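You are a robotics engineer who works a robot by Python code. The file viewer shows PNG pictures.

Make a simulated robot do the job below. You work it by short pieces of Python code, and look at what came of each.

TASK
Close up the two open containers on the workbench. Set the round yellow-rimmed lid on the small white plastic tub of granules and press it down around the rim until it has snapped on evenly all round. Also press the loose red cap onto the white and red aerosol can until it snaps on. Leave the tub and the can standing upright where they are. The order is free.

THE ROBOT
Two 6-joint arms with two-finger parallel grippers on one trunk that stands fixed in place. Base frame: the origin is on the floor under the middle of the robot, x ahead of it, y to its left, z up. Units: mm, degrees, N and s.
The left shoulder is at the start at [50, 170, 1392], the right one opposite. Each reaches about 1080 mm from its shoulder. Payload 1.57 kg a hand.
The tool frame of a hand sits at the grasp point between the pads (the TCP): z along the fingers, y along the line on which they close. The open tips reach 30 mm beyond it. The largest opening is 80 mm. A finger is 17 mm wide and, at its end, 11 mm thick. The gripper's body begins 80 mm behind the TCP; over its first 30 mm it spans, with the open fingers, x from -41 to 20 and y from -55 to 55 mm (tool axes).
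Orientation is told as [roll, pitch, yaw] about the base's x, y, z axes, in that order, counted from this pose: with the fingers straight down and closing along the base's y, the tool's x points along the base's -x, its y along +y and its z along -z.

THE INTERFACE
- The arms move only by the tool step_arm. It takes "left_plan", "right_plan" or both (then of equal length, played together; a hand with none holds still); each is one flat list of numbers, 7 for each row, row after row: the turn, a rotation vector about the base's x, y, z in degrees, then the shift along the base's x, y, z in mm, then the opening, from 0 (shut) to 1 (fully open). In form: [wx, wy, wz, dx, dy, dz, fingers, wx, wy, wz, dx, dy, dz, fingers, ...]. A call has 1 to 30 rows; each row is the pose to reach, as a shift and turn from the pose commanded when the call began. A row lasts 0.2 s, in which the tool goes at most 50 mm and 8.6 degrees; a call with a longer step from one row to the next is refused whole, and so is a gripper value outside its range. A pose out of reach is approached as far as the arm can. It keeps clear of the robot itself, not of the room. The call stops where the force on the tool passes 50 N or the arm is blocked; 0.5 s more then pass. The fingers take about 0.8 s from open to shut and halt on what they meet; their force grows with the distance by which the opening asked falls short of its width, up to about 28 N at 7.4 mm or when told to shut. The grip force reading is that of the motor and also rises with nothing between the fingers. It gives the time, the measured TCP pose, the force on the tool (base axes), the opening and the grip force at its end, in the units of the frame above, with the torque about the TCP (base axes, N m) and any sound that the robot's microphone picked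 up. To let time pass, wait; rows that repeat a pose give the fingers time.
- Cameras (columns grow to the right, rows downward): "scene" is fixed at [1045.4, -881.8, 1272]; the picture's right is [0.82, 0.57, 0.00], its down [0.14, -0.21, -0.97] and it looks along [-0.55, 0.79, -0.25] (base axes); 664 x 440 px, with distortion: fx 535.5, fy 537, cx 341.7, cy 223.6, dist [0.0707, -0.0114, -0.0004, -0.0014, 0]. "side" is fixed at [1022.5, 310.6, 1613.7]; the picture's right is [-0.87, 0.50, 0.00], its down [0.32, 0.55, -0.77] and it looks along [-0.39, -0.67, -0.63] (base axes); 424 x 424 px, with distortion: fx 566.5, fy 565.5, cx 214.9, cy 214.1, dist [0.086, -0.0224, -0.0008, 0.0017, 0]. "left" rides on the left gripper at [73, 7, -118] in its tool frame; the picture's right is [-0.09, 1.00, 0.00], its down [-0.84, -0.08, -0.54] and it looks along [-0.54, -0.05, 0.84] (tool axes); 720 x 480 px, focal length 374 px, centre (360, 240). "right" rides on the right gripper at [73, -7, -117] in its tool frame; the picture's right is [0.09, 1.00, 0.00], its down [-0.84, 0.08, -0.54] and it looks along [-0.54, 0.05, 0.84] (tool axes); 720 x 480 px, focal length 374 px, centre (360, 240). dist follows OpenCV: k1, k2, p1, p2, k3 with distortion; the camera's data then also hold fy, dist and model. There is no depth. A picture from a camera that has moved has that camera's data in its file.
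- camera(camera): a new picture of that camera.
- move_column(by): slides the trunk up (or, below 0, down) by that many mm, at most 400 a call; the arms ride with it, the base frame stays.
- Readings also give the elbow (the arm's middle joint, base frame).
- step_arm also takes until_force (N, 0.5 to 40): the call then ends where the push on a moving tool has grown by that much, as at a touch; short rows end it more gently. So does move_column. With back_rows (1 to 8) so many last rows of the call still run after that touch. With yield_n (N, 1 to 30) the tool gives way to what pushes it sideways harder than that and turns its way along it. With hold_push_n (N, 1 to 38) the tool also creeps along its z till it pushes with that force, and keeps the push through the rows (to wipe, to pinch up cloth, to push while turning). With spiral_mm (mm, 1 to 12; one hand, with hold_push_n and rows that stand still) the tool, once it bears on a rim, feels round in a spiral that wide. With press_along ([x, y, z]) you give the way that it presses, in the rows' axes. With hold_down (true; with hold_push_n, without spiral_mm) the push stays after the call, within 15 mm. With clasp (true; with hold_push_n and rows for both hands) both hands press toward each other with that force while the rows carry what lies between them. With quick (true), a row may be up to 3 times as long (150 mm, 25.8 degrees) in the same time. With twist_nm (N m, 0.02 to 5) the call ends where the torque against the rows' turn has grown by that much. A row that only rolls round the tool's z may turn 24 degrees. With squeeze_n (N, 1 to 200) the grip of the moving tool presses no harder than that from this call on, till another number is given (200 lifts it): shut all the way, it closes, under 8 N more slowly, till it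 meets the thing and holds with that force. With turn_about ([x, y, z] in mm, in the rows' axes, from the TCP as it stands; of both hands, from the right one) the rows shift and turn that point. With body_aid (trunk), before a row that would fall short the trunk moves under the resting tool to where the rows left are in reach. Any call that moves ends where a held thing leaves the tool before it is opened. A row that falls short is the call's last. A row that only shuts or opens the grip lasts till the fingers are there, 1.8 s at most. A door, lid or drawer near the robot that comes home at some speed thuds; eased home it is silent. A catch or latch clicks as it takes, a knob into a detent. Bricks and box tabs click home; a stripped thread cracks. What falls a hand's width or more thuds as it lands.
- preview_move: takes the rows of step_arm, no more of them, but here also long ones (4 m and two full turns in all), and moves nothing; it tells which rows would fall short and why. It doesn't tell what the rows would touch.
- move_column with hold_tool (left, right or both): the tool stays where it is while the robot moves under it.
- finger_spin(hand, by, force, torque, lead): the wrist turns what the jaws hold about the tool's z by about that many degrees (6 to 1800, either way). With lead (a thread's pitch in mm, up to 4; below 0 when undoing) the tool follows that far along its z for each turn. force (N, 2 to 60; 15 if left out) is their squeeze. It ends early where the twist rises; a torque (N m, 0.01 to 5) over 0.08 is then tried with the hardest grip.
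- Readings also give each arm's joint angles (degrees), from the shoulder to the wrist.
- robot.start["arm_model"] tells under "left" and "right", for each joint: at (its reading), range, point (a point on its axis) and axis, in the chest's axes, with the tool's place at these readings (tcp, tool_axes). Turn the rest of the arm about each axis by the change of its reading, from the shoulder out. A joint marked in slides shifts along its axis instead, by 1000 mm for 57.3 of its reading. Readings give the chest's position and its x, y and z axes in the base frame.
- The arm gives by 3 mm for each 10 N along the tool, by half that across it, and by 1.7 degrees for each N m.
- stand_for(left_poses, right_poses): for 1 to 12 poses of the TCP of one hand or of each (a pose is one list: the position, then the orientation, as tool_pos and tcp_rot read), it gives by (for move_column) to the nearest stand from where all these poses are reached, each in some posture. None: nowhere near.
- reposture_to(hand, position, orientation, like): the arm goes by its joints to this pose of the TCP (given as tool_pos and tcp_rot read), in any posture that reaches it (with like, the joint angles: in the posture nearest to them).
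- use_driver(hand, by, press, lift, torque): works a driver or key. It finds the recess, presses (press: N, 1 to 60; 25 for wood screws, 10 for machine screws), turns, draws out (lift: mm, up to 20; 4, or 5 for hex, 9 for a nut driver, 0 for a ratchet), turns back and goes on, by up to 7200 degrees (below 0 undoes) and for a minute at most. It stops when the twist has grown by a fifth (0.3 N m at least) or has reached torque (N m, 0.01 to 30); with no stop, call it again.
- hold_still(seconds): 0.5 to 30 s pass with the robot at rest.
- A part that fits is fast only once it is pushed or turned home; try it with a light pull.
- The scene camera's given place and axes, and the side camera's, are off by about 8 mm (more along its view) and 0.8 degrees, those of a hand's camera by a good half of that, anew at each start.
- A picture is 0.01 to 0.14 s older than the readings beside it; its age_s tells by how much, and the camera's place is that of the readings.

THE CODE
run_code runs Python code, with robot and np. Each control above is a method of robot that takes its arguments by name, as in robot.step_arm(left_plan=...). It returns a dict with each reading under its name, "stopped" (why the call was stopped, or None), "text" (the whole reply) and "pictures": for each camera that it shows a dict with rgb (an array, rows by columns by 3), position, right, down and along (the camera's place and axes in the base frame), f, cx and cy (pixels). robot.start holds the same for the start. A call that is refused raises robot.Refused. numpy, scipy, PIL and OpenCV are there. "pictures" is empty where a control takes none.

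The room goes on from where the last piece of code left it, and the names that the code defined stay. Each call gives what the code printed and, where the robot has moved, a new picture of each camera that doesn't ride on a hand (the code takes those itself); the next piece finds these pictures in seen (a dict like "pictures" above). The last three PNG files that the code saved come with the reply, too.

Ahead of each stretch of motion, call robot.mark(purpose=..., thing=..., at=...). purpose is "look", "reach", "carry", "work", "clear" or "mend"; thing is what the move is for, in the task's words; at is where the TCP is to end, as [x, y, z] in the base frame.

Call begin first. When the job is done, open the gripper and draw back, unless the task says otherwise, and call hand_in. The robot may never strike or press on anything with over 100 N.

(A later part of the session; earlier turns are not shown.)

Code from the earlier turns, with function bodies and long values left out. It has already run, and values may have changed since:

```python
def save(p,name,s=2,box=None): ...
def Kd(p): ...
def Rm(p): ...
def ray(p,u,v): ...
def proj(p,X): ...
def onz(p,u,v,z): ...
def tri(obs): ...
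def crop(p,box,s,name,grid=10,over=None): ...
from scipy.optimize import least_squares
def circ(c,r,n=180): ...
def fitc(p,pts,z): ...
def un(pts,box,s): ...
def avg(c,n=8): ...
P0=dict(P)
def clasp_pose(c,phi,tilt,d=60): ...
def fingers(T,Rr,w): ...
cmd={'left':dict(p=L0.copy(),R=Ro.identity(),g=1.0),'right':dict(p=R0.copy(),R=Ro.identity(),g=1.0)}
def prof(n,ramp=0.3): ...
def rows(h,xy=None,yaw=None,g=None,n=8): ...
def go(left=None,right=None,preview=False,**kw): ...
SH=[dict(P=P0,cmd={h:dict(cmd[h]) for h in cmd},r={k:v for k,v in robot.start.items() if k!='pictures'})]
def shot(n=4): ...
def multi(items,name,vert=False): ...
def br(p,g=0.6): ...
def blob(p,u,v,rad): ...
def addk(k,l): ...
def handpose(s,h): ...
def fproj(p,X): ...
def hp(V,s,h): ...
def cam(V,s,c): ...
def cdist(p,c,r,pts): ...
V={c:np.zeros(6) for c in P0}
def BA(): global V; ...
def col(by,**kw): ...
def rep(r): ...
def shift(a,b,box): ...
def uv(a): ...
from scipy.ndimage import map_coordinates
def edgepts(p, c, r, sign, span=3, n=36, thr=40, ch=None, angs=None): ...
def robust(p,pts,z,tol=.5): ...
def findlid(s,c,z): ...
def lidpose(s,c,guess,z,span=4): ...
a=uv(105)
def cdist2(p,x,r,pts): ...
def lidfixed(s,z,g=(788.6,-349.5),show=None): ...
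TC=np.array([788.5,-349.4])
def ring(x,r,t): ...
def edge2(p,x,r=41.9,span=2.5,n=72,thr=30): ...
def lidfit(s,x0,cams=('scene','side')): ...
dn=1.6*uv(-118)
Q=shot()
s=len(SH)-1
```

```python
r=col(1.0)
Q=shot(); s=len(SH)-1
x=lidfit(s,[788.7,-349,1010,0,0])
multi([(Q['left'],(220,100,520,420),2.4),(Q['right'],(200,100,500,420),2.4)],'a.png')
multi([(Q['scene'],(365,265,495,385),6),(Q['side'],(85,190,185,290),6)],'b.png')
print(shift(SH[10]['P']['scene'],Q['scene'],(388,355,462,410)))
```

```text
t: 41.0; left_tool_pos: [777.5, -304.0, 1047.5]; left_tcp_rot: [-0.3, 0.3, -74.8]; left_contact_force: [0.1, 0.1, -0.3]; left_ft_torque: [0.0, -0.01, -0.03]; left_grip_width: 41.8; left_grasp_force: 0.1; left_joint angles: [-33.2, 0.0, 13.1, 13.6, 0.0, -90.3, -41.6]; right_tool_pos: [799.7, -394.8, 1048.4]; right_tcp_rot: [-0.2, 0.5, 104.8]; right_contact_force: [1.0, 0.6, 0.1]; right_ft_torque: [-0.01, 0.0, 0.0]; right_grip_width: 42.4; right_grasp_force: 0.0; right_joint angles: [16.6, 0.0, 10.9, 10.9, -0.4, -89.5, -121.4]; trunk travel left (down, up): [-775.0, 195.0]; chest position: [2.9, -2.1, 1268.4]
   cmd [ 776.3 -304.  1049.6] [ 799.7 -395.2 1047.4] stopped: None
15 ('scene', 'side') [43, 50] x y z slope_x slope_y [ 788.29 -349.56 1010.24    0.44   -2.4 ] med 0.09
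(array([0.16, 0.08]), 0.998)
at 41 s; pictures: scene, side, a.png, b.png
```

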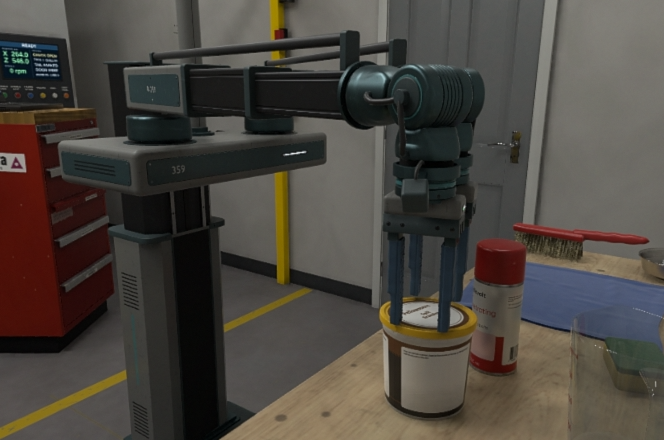

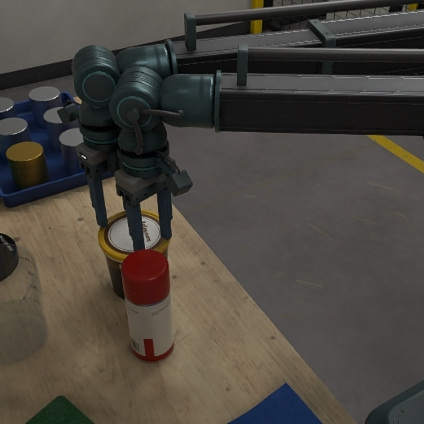

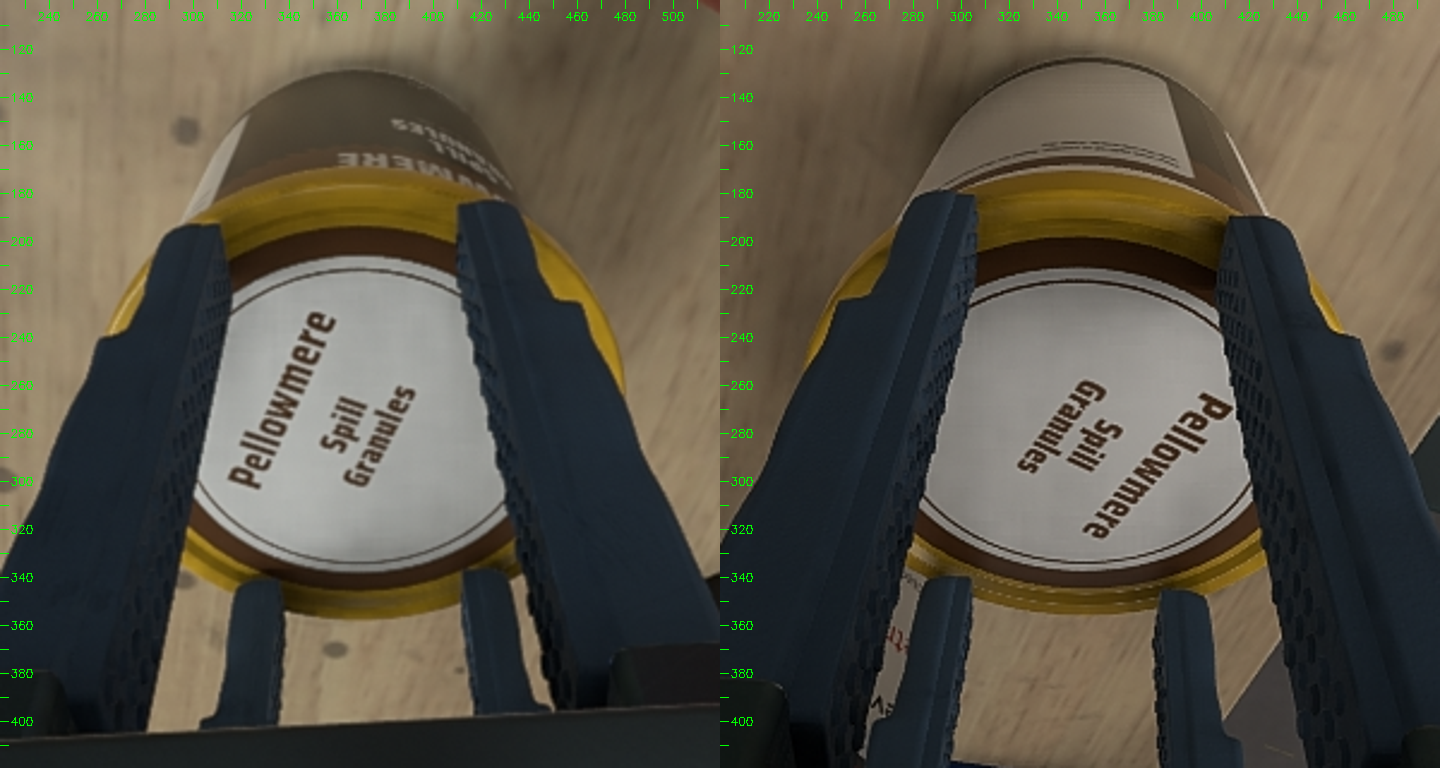

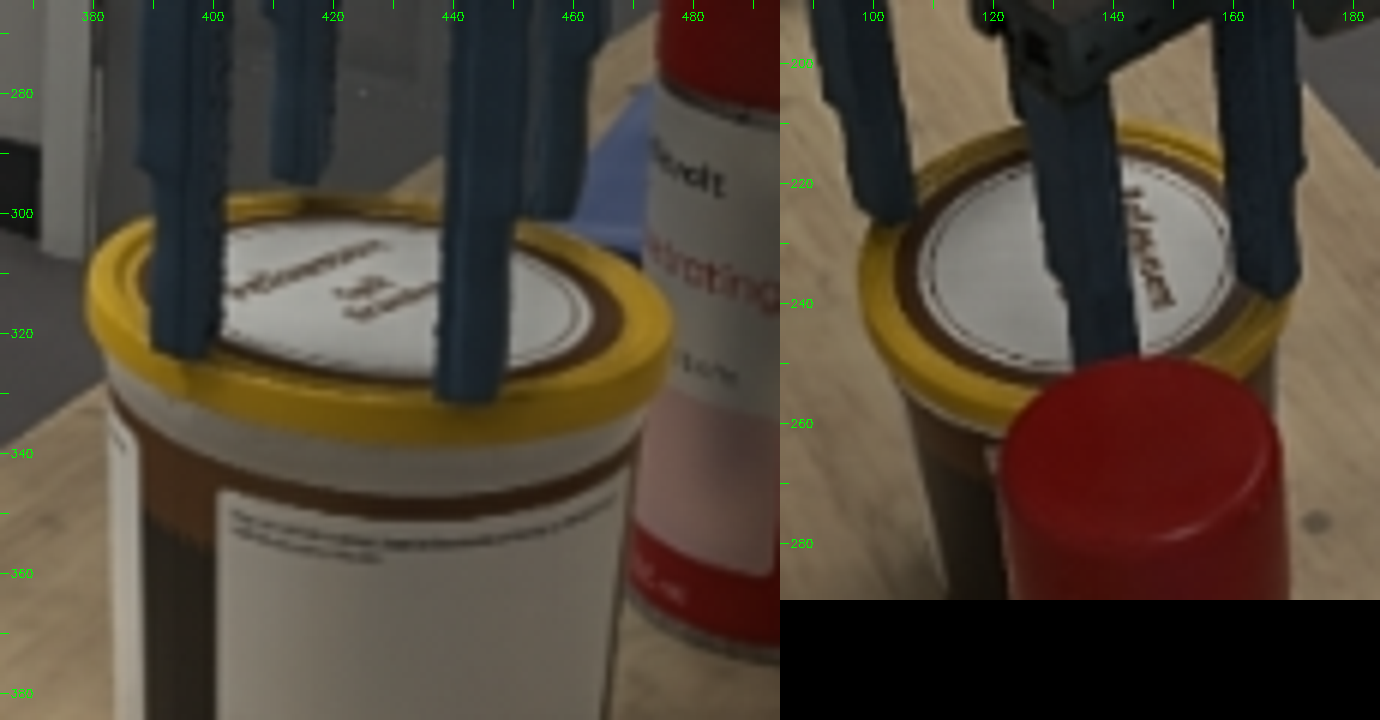

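```python
r=col(-1.0)
dn=1.6*uv(-78)
r=go(right=[[0,0,0,*(dn*k),0,.53] for k in(.5,1,1)])
Q=shot(); s=len(SH)-1
x=lidfit(s,[788.4,-349.6,1010,0,0])
multi([(Q['left'],(220,100,520,420),2.4),(Q['right'],(200,100,500,420),2.4)],'a.png')
multi([(Q['scene'],(365,265,495,385),6),(Q['side'],(85,190,185,290),6)],'b.png')
print(shift(SH[10]['P']['scene'],Q['scene'],(388,355,462,410)))
```

```text
t: 41.5; left_tool_pos: [776.7, -304.0, 1047.5]; left_tcp_rot: [-0.3, 0.3, -74.8]; left_contact_force: [-0.2, -0.1, 0.0]; left_ft_torque: [0.0, 0.01, 0.01]; left_grip_width: 41.8; left_grasp_force: 0.0; left_joint angles: [-33.2, 0.0, 13.1, 13.6, 0.0, -90.3, -41.6]; right_tool_pos: [800.2, -394.9, 1048.4]; right_tcp_rot: [-0.1, 0.6, 105.0]; right_contact_force: [-1.4, 0.0, -0.6]; right_ft_torque: [0.01, 0.0, 0.01]; right_grip_width: 42.4; right_grasp_force: 0.1; right_joint angles: [16.6, 0.0, 10.9, 10.9, -0.4, -89.4, -121.5]; trunk travel left (down, up): [-774.0, 196.0]; chest position: [2.9, -2.1, 1268.5]
   cmd [ 776.3 -304.  1048.6] [ 799.7 -395.2 1046.4] stopped: None
t: 42.6; left_tool_pos: [775.7, -303.8, 1046.3]; left_tcp_rot: [-0.3, 0.3, -74.8]; left_contact_force: [-0.1, 0.4, -0.7]; left_ft_torque: [0.02, -0.03, 0.01]; left_grip_width: 41.8; left_grasp_force: 0.0; left_joint angles: [-33.1, 0.0, 13.1, 13.6, 0.0, -90.3, -41.7]; right_tool_pos: [799.7, -397.4, 1045.4]; right_tcp_rot: [-0.2, 0.5, 104.8]; right_contact_force: [0.1, 0.1, -0.8]; right_ft_torque: [0.02, -0.02, 0.01]; right_grip_width: 42.4; right_grasp_force: 0.1; right_joint angles: [16.7, 0.0, 10.9, 10.9, -0.4, -89.4, -121.5]; trunk travel left (down, up): [-774.0, 196.0]; chest position: [2.9, -2.1, 1267.9]
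   cmd [ 776.3 -304.  1048.6] [ 800.  -396.8 1046.4] stopped: None
16 ('scene', 'side') [45, 53] x y z slope_x slope_y [ 788.54 -350.45 1008.27   -0.25    0.39] med 0.1
(array([0.16, 0.09]), 0.998)
at 43 s; pictures: scene, side, a.png, b.png
```

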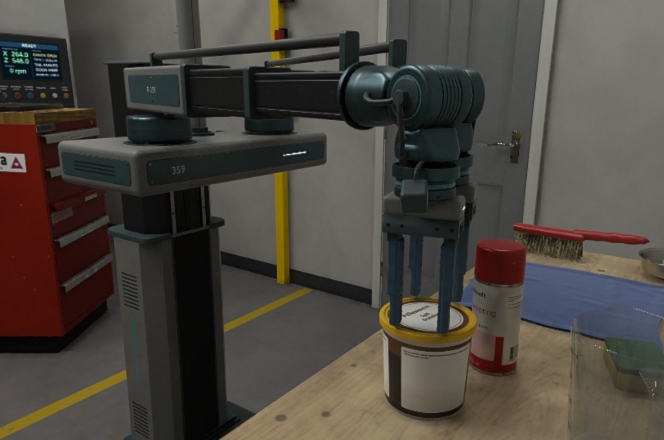

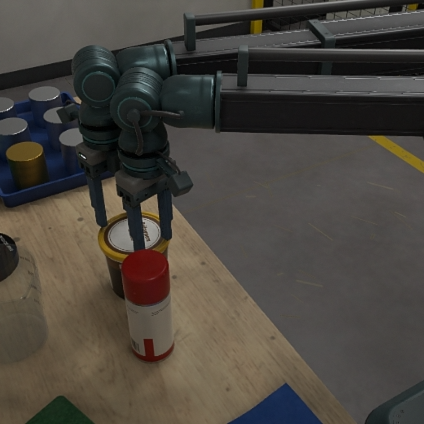

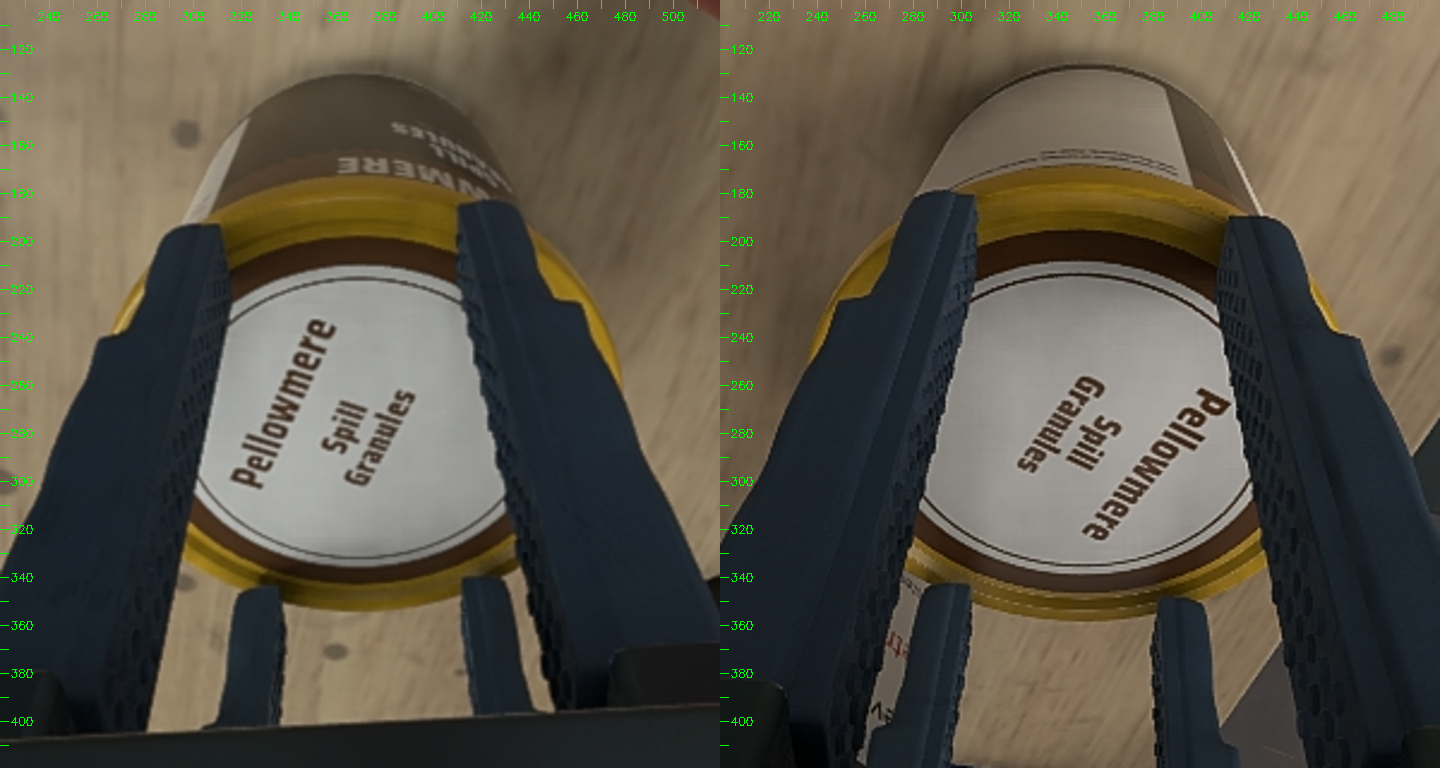

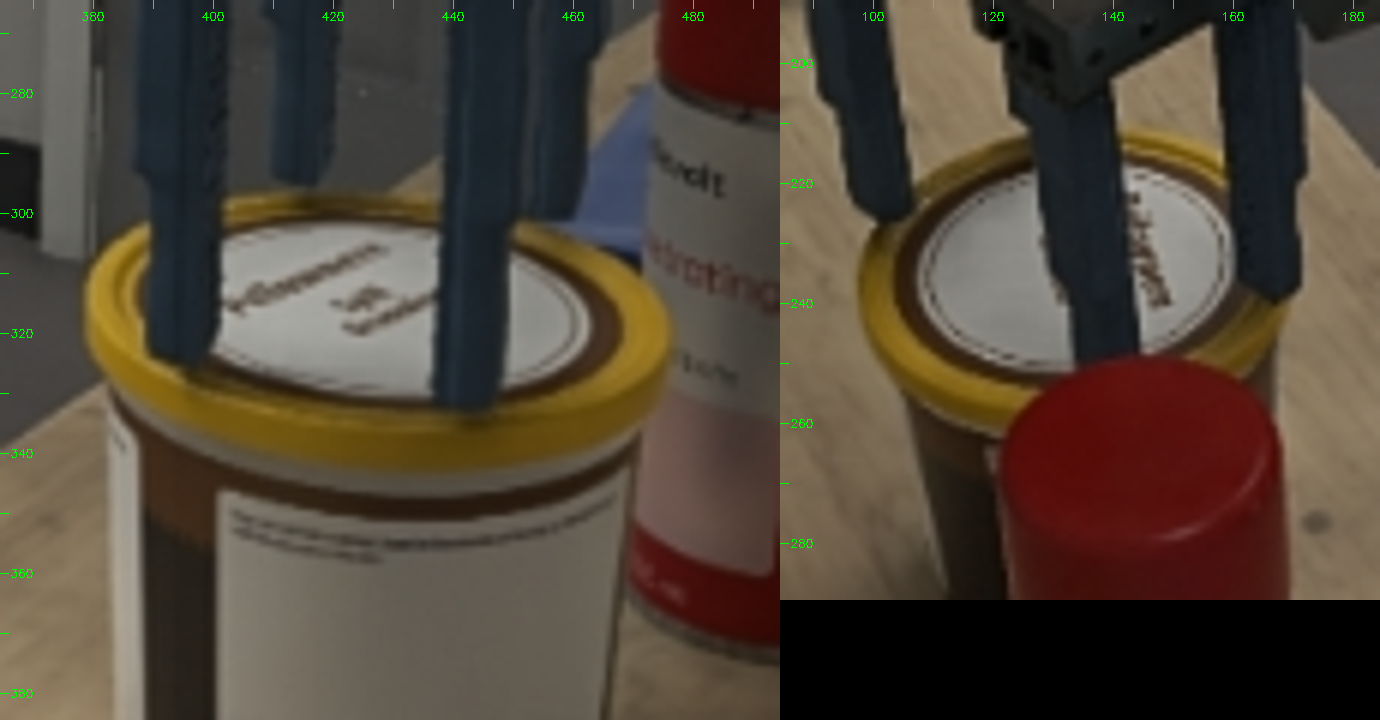

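```python
r=col(-9,until_force=30)
Q=shot(); s=len(SH)-1
x=lidfit(s,[788.4,-350,1007,0,0])
print(shift(SH[10]['P']['scene'],Q['scene'],(388,355,462,410)))
multi([(Q['scene'],(365,265,495,385),6),(Q['side'],(85,190,185,290),6)],'b.png')
```

```text
t: 43.6; left_tool_pos: [775.9, -304.5, 1039.1]; left_tcp_rot: [0.0, 0.1, -74.8]; left_contact_force: [2.3, -0.5, 17.1]; left_ft_torque: [-0.03, -0.08, -0.04]; left_grip_width: 42.0; left_grasp_force: 0.5; left_joint angles: [-33.1, 0.0, 13.1, 13.6, -0.1, -90.1, -41.7]; right_tool_pos: [799.4, -398.5, 1040.5]; right_tcp_rot: [-0.3, 0.7, 104.8]; right_contact_force: [3.4, -0.2, 18.5]; right_ft_torque: [-0.01, 0.06, 0.0]; right_grip_width: 42.2; right_grasp_force: 0.0; right_joint angles: [16.7, 0.0, 10.9, 10.9, -0.5, -89.5, -121.6]; trunk travel left (down, up): [-765.0, 205.0]; chest position: [-0.2, -0.2, 1260.3]; heard: snap
   cmd [ 776.3 -304.  1039.6] [ 800.  -396.8 1037.4] stopped: None
17 ('scene', 'side') [44, 52] x y z slope_x slope_y [ 788.08 -350.06 1006.94   -0.08    0.44] med 0.09
(array([-0.05, -0.07]), 0.999)
at 44 s; pictures: scene, side, b.png
```

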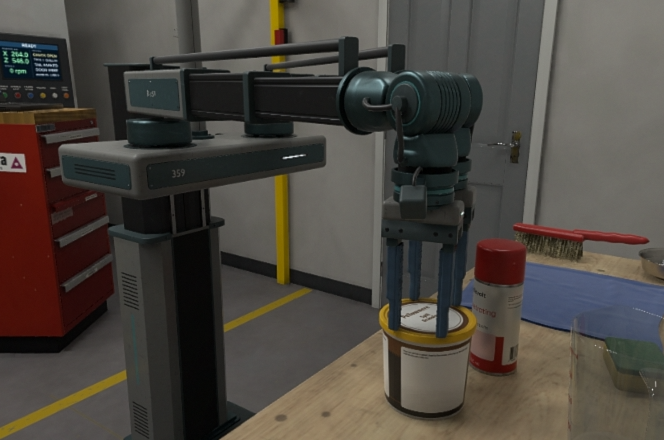

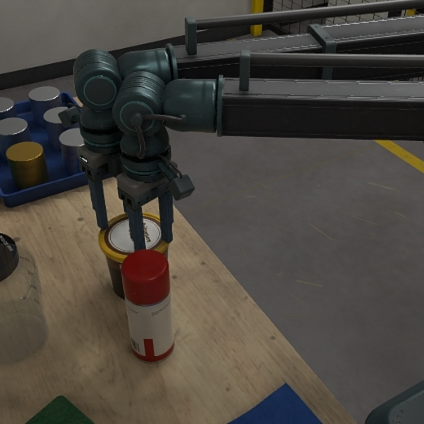

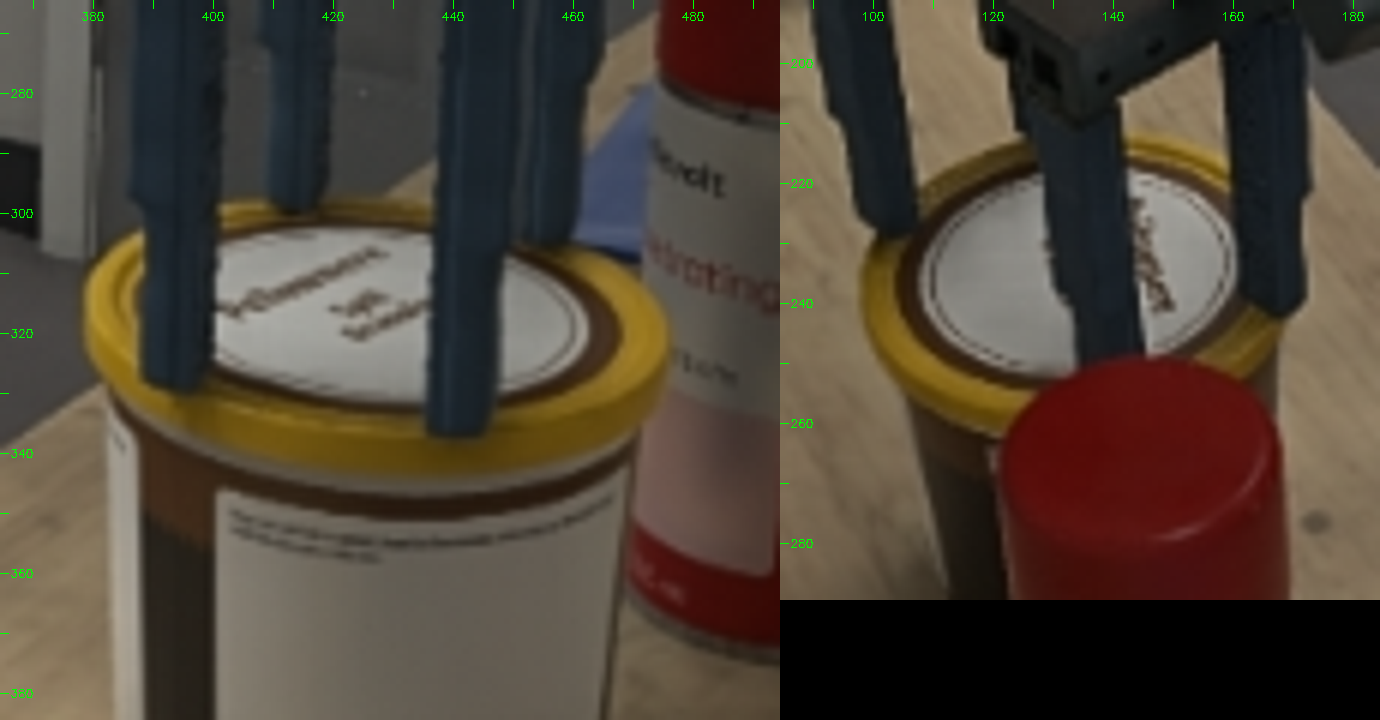

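```python
r=col(-2,until_force=20)
Q=shot(); x=lidfit(len(SH)-1,[788.4,-350,1007,0,0])
r=col(13)
Q=shot(); x=lidfit(len(SH)-1,[788.4,-350,1007,0,0])
multi([(Q['scene'],(365,265,495,385),6),(Q['side'],(85,190,185,290),6)],'b.png')
TC=x[:2].copy()
pl=rows('left',(690,-190),g=.53,n=9); pr=rows('right',TC-22*a,g=1,n=9)
go(left=pl,right=pr,preview=True)
```

```text
t: 44.7; left_tool_pos: [775.5, -304.2, 1038.9]; left_tcp_rot: [0.4, -0.4, -74.8]; left_contact_force: [1.8, 0.1, 31.8]; left_ft_torque: [-0.07, 0.13, -0.03]; left_grip_width: 42.0; left_grasp_force: 0.2; left_joint angles: [-33.1, 0.0, 13.1, 13.6, 0.1, -89.7, -41.7]; right_tool_pos: [799.2, -398.4, 1040.4]; right_tcp_rot: [-0.3, 0.6, 104.8]; right_contact_force: [2.4, -0.5, 29.0]; right_ft_torque: [0.05, 0.07, -0.03]; right_grip_width: 42.2; right_grasp_force: 0.1; right_joint angles: [16.8, 0.0, 11.0, 11.0, -0.4, -89.6, -121.6]; trunk travel left (down, up): [-764.0, 206.0]; chest position: [-2.8, 1.1, 1257.9]; stopped: the force on the tool changed by as much as was asked; the commanded pose is now the measured one
   cmd [ 776.3 -304.  1038.6] [ 800.  -396.8 1036.4] stopped: the force on the tool changed by as much as was asked; the commanded pose is now the measured one
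18 ('scene', 'side') [44, 51] x y z slope_x slope_y [ 787.93 -349.97 1006.87   -0.04    0.41] med 0.09
t: 45.5; left_tool_pos: [777.7, -305.1, 1050.4]; left_tcp_rot: [0.2, -0.1, -74.9]; left_contact_force: [-0.3, -0.6, 0.1]; left_ft_torque: [0.03, -0.05, 0.02]; left_grip_width: 41.9; left_grasp_force: 0.1; left_joint angles: [-33.1, 0.0, 13.1, 13.6, -0.1, -89.7, -41.7]; right_tool_pos: [801.4, -398.7, 1050.3]; right_tcp_rot: [-0.2, 0.5, 104.8]; right_contact_force: [-0.7, 0.1, 0.5]; right_ft_torque: [-0.01, -0.03, -0.02]; right_grip_width: 42.0; right_grasp_force: 0.0; right_joint angles: [16.8, 0.0, 10.9, 10.9, -0.4, -89.5, -121.6]; trunk travel left (down, up): [-777.0, 193.0]; chest position: [1.1, -1.8, 1270.8]
   cmd [ 776.3 -304.  1051.6] [ 800.  -396.8 1049.4] stopped: None
19 ('scene', 'side') [46, 50] x y z slope_x slope_y [ 788.89 -350.56 1007.08   -0.29    0.39] med 0.1
PREVIEW: every row is in reach
at 45 s; pictures: scene, side, b.png
```

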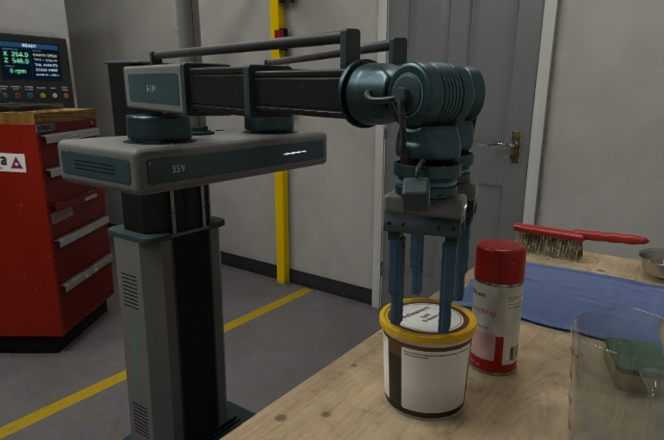

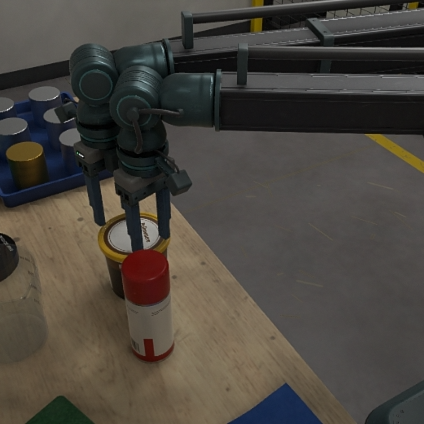

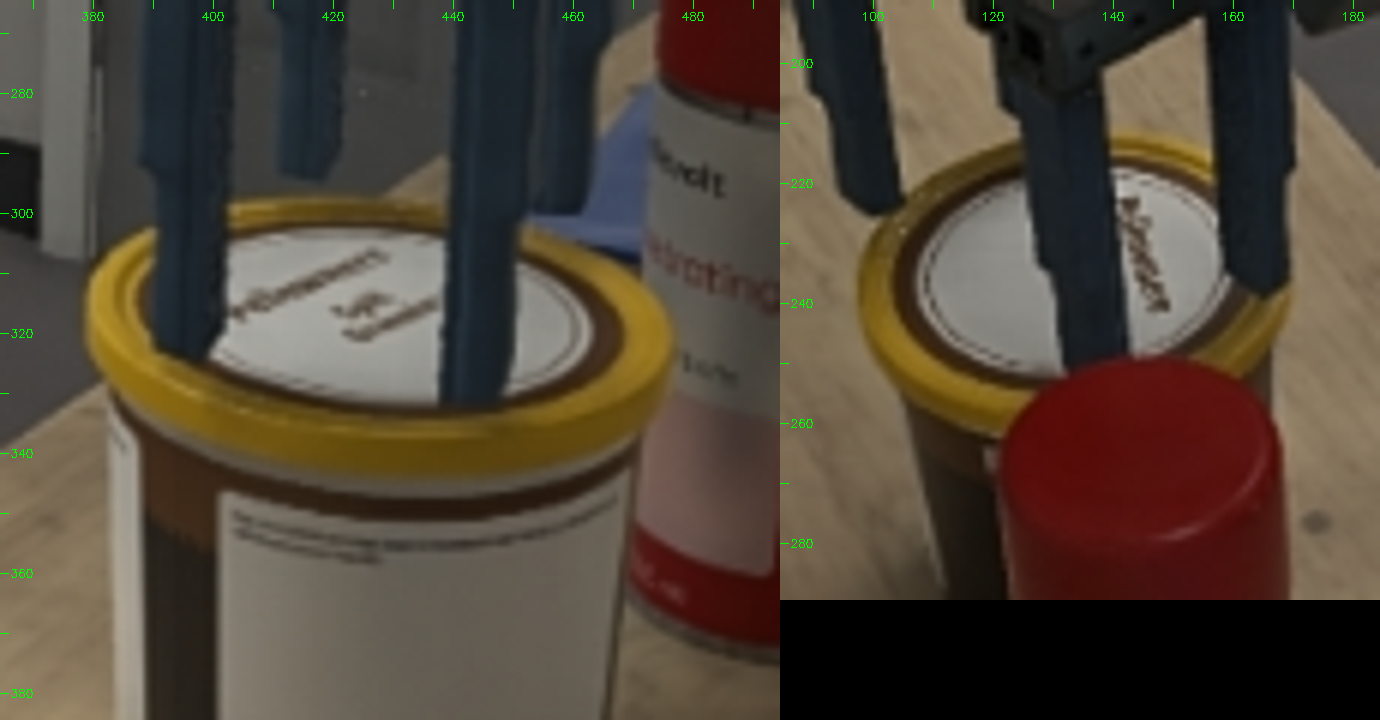

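```python
cmd['left']['p'][:2]=[777.6,-305]; cmd['right']['p'][:2]=[801,-398.5]
robot.mark(purpose='work',thing='yellow-rimmed lid',at=[*(TC-21*a),1039])
r=go(left=rows('left',(690,-190),n=7),right=rows('right',TC-21*a,g=1,n=7))
r=col(-14,until_force=25)
Q=shot(); x=lidfit(len(SH)-1,[788.4,-350,1007,0,0])
multi([(Q['scene'],(365,265,495,385),6),(Q['right'],(200,100,500,420),2.2)],'b.png')
```

```text
t: 47.6; left_tool_pos: [691.1, -189.7, 1049.4]; left_tcp_rot: [0.2, -0.1, -74.9]; left_contact_force: [0.2, -0.7, 0.5]; left_ft_torque: [-0.02, -0.01, 0.0]; left_grip_width: 41.9; left_grasp_force: 0.0; left_joint angles: [-29.3, 0.0, 9.3, 9.7, -0.1, -89.7, -45.5]; right_tool_pos: [794.1, -369.7, 1049.3]; right_tcp_rot: [-0.2, 0.5, 104.9]; right_contact_force: [-0.2, 0.2, -0.3]; right_ft_torque: [-0.04, -0.01, 0.02]; right_grip_width: 80.3; right_grasp_force: 0.1; right_joint angles: [14.9, 0.0, 10.5, 10.5, -0.5, -89.5, -119.8]; trunk travel left (down, up): [-777.0, 193.0]; chest position: [1.4, -1.7, 1271.3]
   cmd [ 690.  -190.  1051.6] [ 794.3 -370.8 1049.4] stopped: None
t: 49.1; left_tool_pos: [689.9, -189.2, 1041.2]; left_tcp_rot: [0.2, -0.2, -74.9]; left_contact_force: [-0.2, -0.3, 0.3]; left_ft_torque: [0.02, 0.01, -0.02]; left_grip_width: 41.9; left_grasp_force: 0.1; left_joint angles: [-29.3, 0.0, 9.3, 9.8, 0.0, -89.7, -45.5]; right_tool_pos: [795.7, -370.3, 1040.2]; right_tcp_rot: [-0.1, 0.5, 104.9]; right_contact_force: [-0.5, 0.1, 15.0]; right_ft_torque: [0.05, 0.11, 0.01]; right_grip_width: 80.3; right_grasp_force: 0.1; right_joint angles: [14.9, 0.0, 10.6, 10.6, -0.5, -89.7, -119.7]; trunk travel left (down, up): [-767.0, 203.0]; chest position: [-0.7, 0.3, 1260.7]; stopped: the force on the tool changed by as much as was asked; the commanded pose is now the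 measured one
   cmd [ 690.  -190.  1041.6] [ 794.3 -370.8 1039.4] stopped: the force on the tool changed by as much as was asked; the commanded pose is now the measured one
20 ('scene', 'side') [53, 60] x y z slope_x slope_y [ 788.97 -350.65 1007.08   -0.33    0.43] med 0.1
at 49 s; pictures: scene, side, b.png
```

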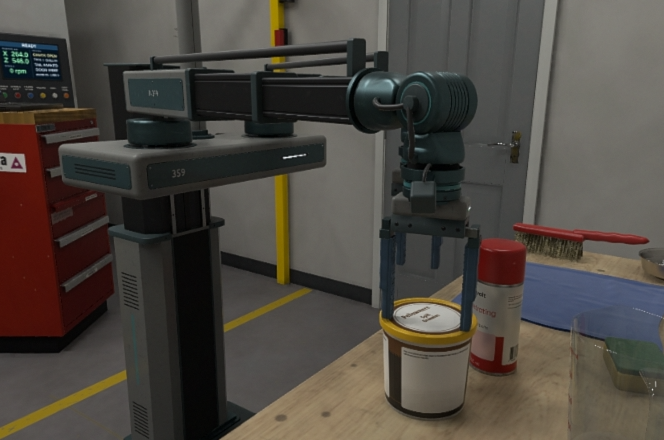

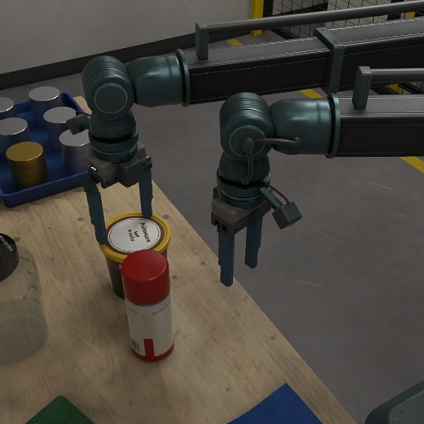

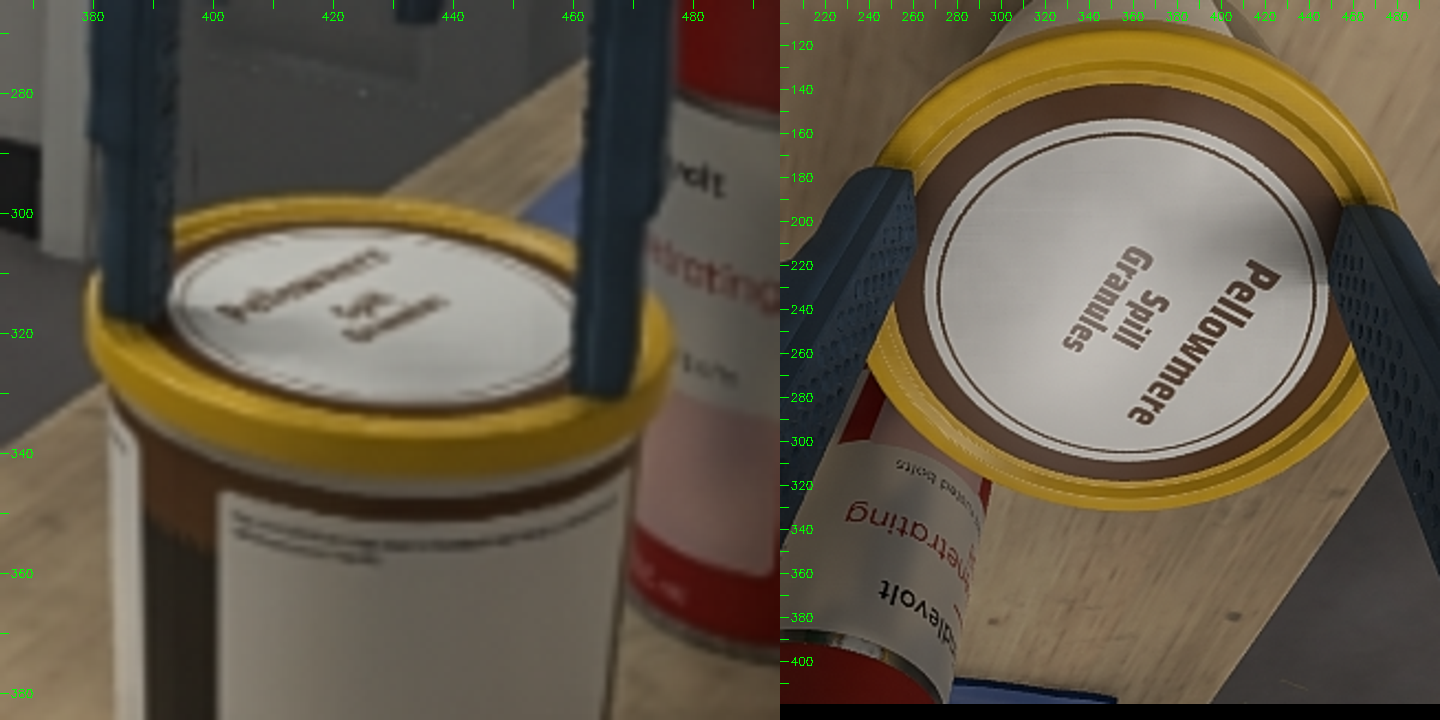

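```python
robot.mark(purpose='work',thing='yellow-rimmed lid',at=[*(TC+21*a),1039])
r=col(8)
r=go(right=rows('right',TC+21*a,n=4))
r=col(-11.5,until_force=25)
Q=shot(); x=lidfit(len(SH)-1,[788.4,-350,1007,0,0])
multi([(Q['scene'],(365,265,495,385),6),(Q['right'],(200,0,500,320),2.2)],'b.png')
```

```text
t: 49.8; left_tool_pos: [692.1, -189.2, 1048.0]; left_tcp_rot: [0.2, -0.1, -74.9]; left_contact_force: [-0.3, -0.1, 0.1]; left_ft_torque: [-0.02, 0.0, 0.0]; left_grip_width: 41.9; left_grasp_force: 0.0; left_joint angles: [-29.3, 0.0, 9.3, 9.7, -0.1, -89.7, -45.5]; right_tool_pos: [796.4, -371.3, 1047.8]; right_tcp_rot: [-0.2, 0.5, 104.9]; right_contact_force: [0.6, 1.0, 0.4]; right_ft_torque: [-0.01, -0.01, 0.03]; right_grip_width: 80.3; right_grasp_force: 0.1; right_joint angles: [14.9, 0.0, 10.6, 10.6, -0.5, -89.5, -119.7]; trunk travel left (down, up): [-775.0, 195.0]; chest position: [0.9, -1.0, 1269.6]
   cmd [ 690.  -190.  1049.6] [ 794.3 -370.8 1047.4] stopped: None
t: 51.2; left_tool_pos: [692.3, -189.3, 1047.8]; left_tcp_rot: [0.2, -0.1, -74.9]; left_contact_force: [-0.1, 0.6, -0.7]; left_ft_torque: [0.02, 0.01, 0.0]; left_grip_width: 41.9; left_grasp_force: 0.1; left_joint angles: [-29.3, 0.0, 9.3, 9.7, -0.1, -89.7, -45.5]; right_tool_pos: [785.1, -330.6, 1047.2]; right_tcp_rot: [-0.1, 0.6, 104.7]; right_contact_force: [-0.7, 0.9, -0.7]; right_ft_torque: [0.01, -0.01, -0.01]; right_grip_width: 80.3; right_grasp_force: 0.1; right_joint angles: [12.1, 0.0, 10.0, 10.0, -0.5, -89.5, -117.0]; trunk travel left (down, up): [-775.0, 195.0]; chest position: [1.0, -1.0, 1269.6]
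   cmd [ 690.  -190.  1049.6] [ 783.5 -330.3 1047.4] stopped: None
t: 52.6; left_tool_pos: [688.7, -190.1, 1040.9]; left_tcp_rot: [0.2, -0.2, -74.9]; left_contact_force: [0.3, -0.5, 0.2]; left_ft_torque: [-0.04, 0.01, 0.0]; left_grip_width: 41.9; left_grasp_force: 0.0; left_joint angles: [-29.4, 0.0, 9.3, 9.8, 0.0, -89.7, -45.5]; right_tool_pos: [785.5, -330.7, 1040.3]; right_tcp_rot: [0.0, 0.7, 104.9]; right_contact_force: [-0.8, -1.0, 16.9]; right_ft_torque: [0.07, 0.09, 0.04]; right_grip_width: 80.3; right_grasp_force: 0.0; right_joint angles: [12.2, 0.0, 10.1, 10.1, -0.5, -89.7, -117.0]; trunk travel left (down, up): [-766.0, 204.0]; chest position: [-0.9, 0.4, 1261.0]; stopped: the force on the tool changed by as much as was asked; the commanded pose is now the measured one
   cmd [ 690.  -190.  1040.6] [ 783.5 -330.3 1038.4] stopped: the force on the tool changed by as much as was asked; the commanded pose is now the measured one
21 ('scene', 'side') [70, 43] x y z slope_x slope_y [ 789.12 -350.54 1007.02   -0.33    0.32] med 0.11
at 53 s; pictures: scene, side, b.png
```

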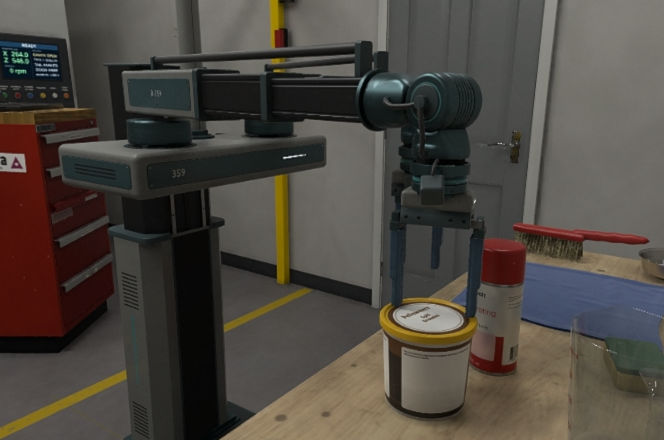

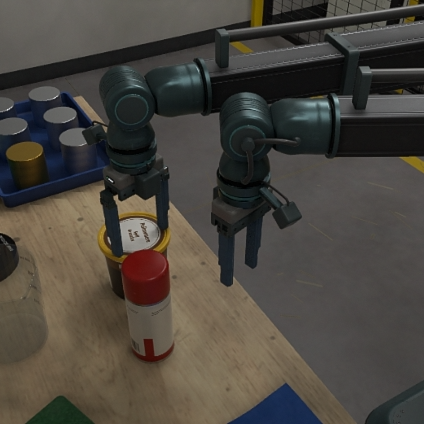

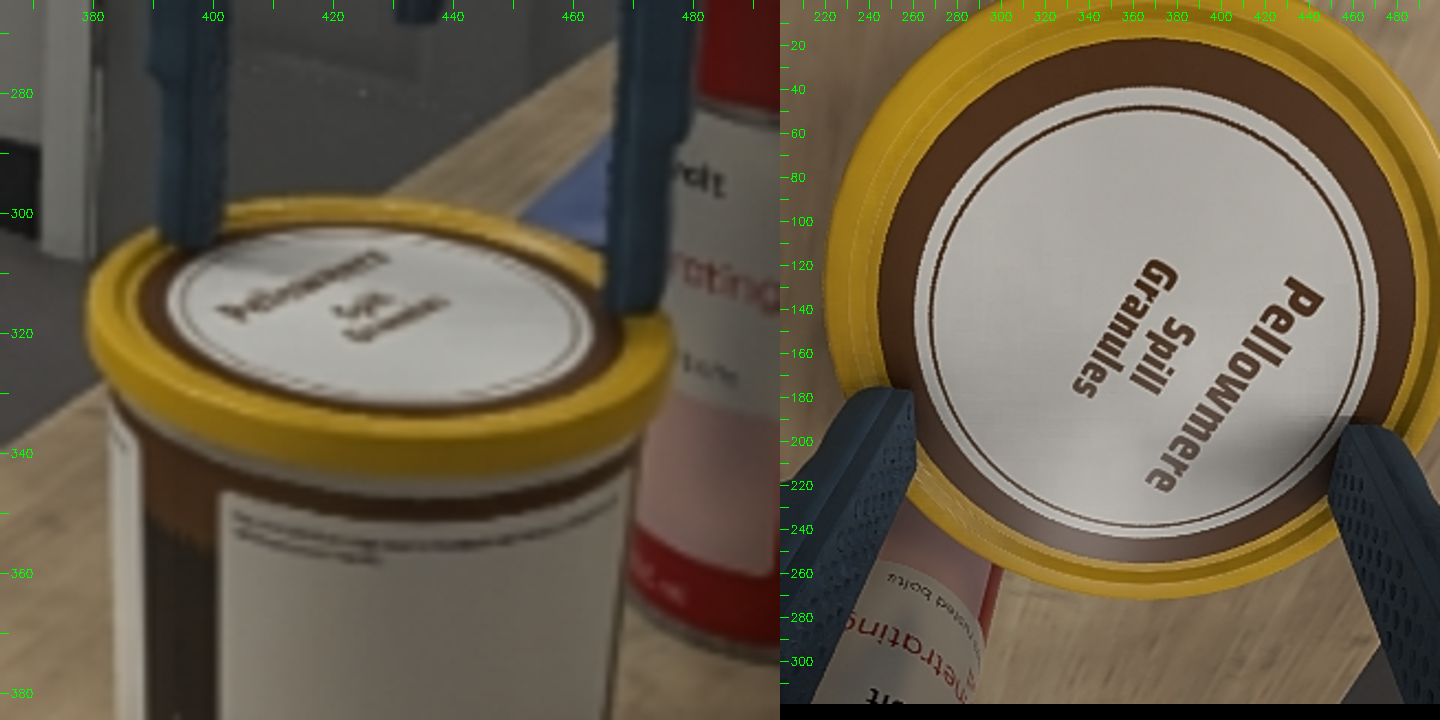

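```python
robot.mark(purpose='clear',thing='yellow-rimmed lid',at=[690,-420,1160])
r=col(120)
r=go(left=rows('left',(640,-130),g=1,n=6),right=rows('right',(690,-420),n=6))
Q=shot(); x=lidfit(len(SH)-1,[788.4,-350,1007,0,0])
multi([(Q['scene'],(365,225,545,425),4),(Q['side'],(85,195,205,370),4.5)],'b.png')
multi([(P0['side'],(0,0,424,424),1.5),(Q['side'],(0,0,424,424),1.5)],'a.png')
crop(Q['left'],(0,0,720,480),1.6,'c.png',grid=0)
```

```text
t: 54.5; left_tool_pos: [692.1, -191.4, 1159.9]; left_tcp_rot: [0.2, -0.1, -74.9]; left_contact_force: [-0.1, -0.3, 0.2]; left_ft_torque: [-0.02, -0.01, -0.02]; left_grip_width: 41.9; left_grasp_force: 0.0; left_joint angles: [-29.4, 0.0, 9.3, 9.8, 0.0, -89.7, -45.4]; right_tool_pos: [786.4, -331.5, 1159.0]; right_tcp_rot: [-0.1, 0.7, 104.9]; right_contact_force: [0.1, -0.6, 0.6]; right_ft_torque: [0.01, -0.02, -0.01]; right_grip_width: 80.3; right_grasp_force: 0.1; right_joint angles: [12.2, 0.0, 10.0, 10.0, -0.5, -89.5, -117.0]; trunk travel left (down, up): [-886.0, 84.0]; chest position: [1.7, -0.4, 1380.8]
   cmd [ 690.  -190.  1160.6] [ 783.5 -330.3 1158.4] stopped: None
t: 56.6; left_tool_pos: [640.4, -130.5, 1160.2]; left_tcp_rot: [0.1, 0.0, -74.9]; left_contact_force: [-0.1, 0.7, 0.3]; left_ft_torque: [0.01, -0.01, -0.01]; left_grip_width: 80.2; left_grasp_force: 0.1; left_joint angles: [-27.0, 0.0, 7.2, 7.7, 0.0, -89.9, -47.8]; right_tool_pos: [693.2, -421.6, 1160.3]; right_tcp_rot: [-0.2, 0.6, 104.7]; right_contact_force: [-0.5, 0.0, 0.4]; right_ft_torque: [0.01, -0.01, 0.0]; right_grip_width: 80.3; right_grasp_force: 0.1; right_joint angles: [21.2, 0.0, 8.2, 8.2, -0.4, -89.4, -126.1]; trunk travel left (down, up): [-886.0, 84.0]; chest position: [1.2, -0.3, 1380.9]
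   cmd [ 640.  -130.  1160.6] [ 690.  -420.  1158.4] stopped: None
22 ('scene', 'side') [72, 68] x y z slope_x slope_y [ 789.34 -350.68 1007.09   -0.33    0.36] med 0.11
at 57 s; pictures: scene, side, b.png, a.png, c.png
```

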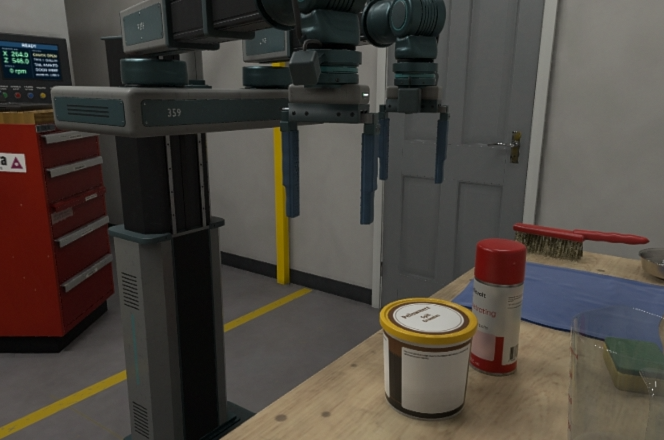

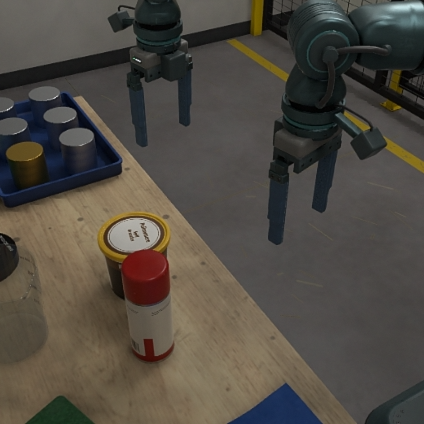

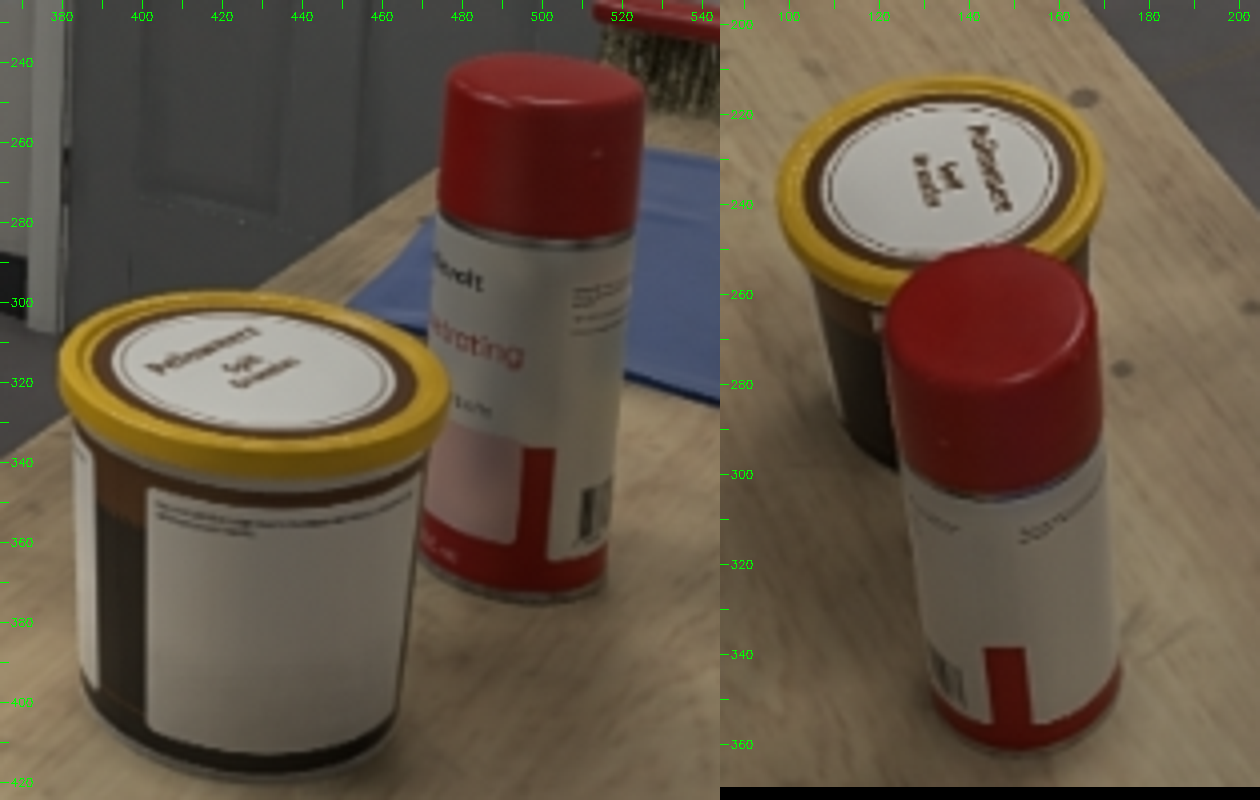

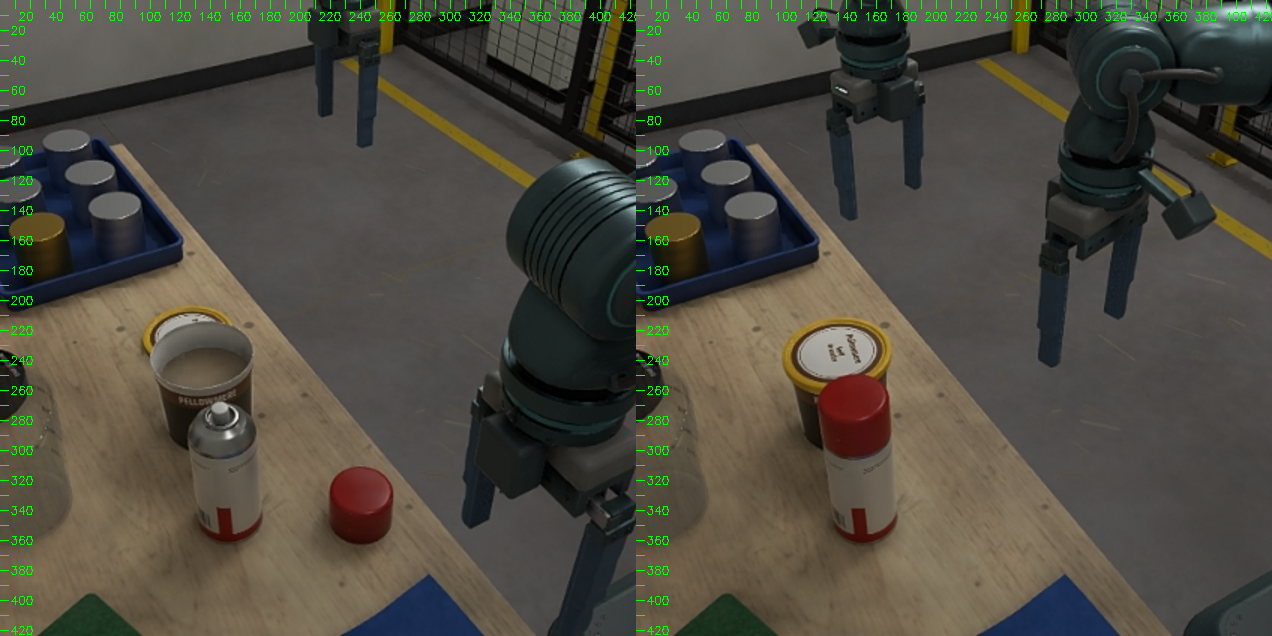

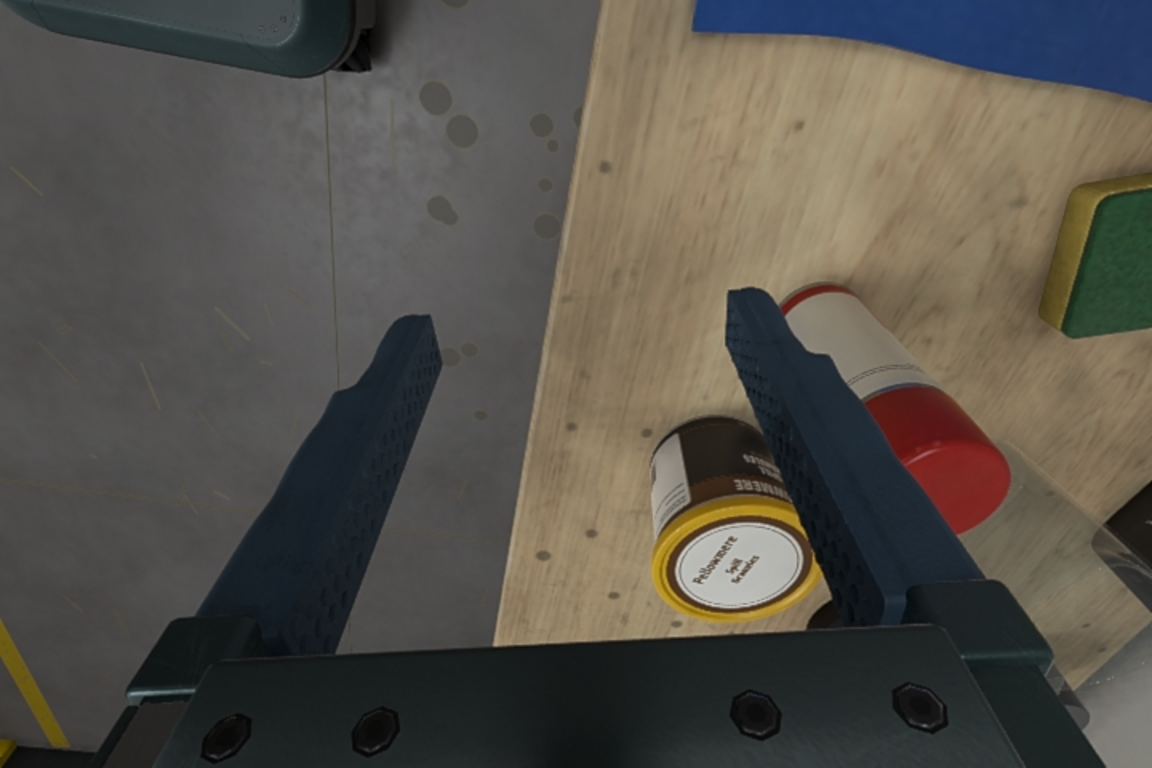

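Request:
hand_in()

```text
Handed in.
```

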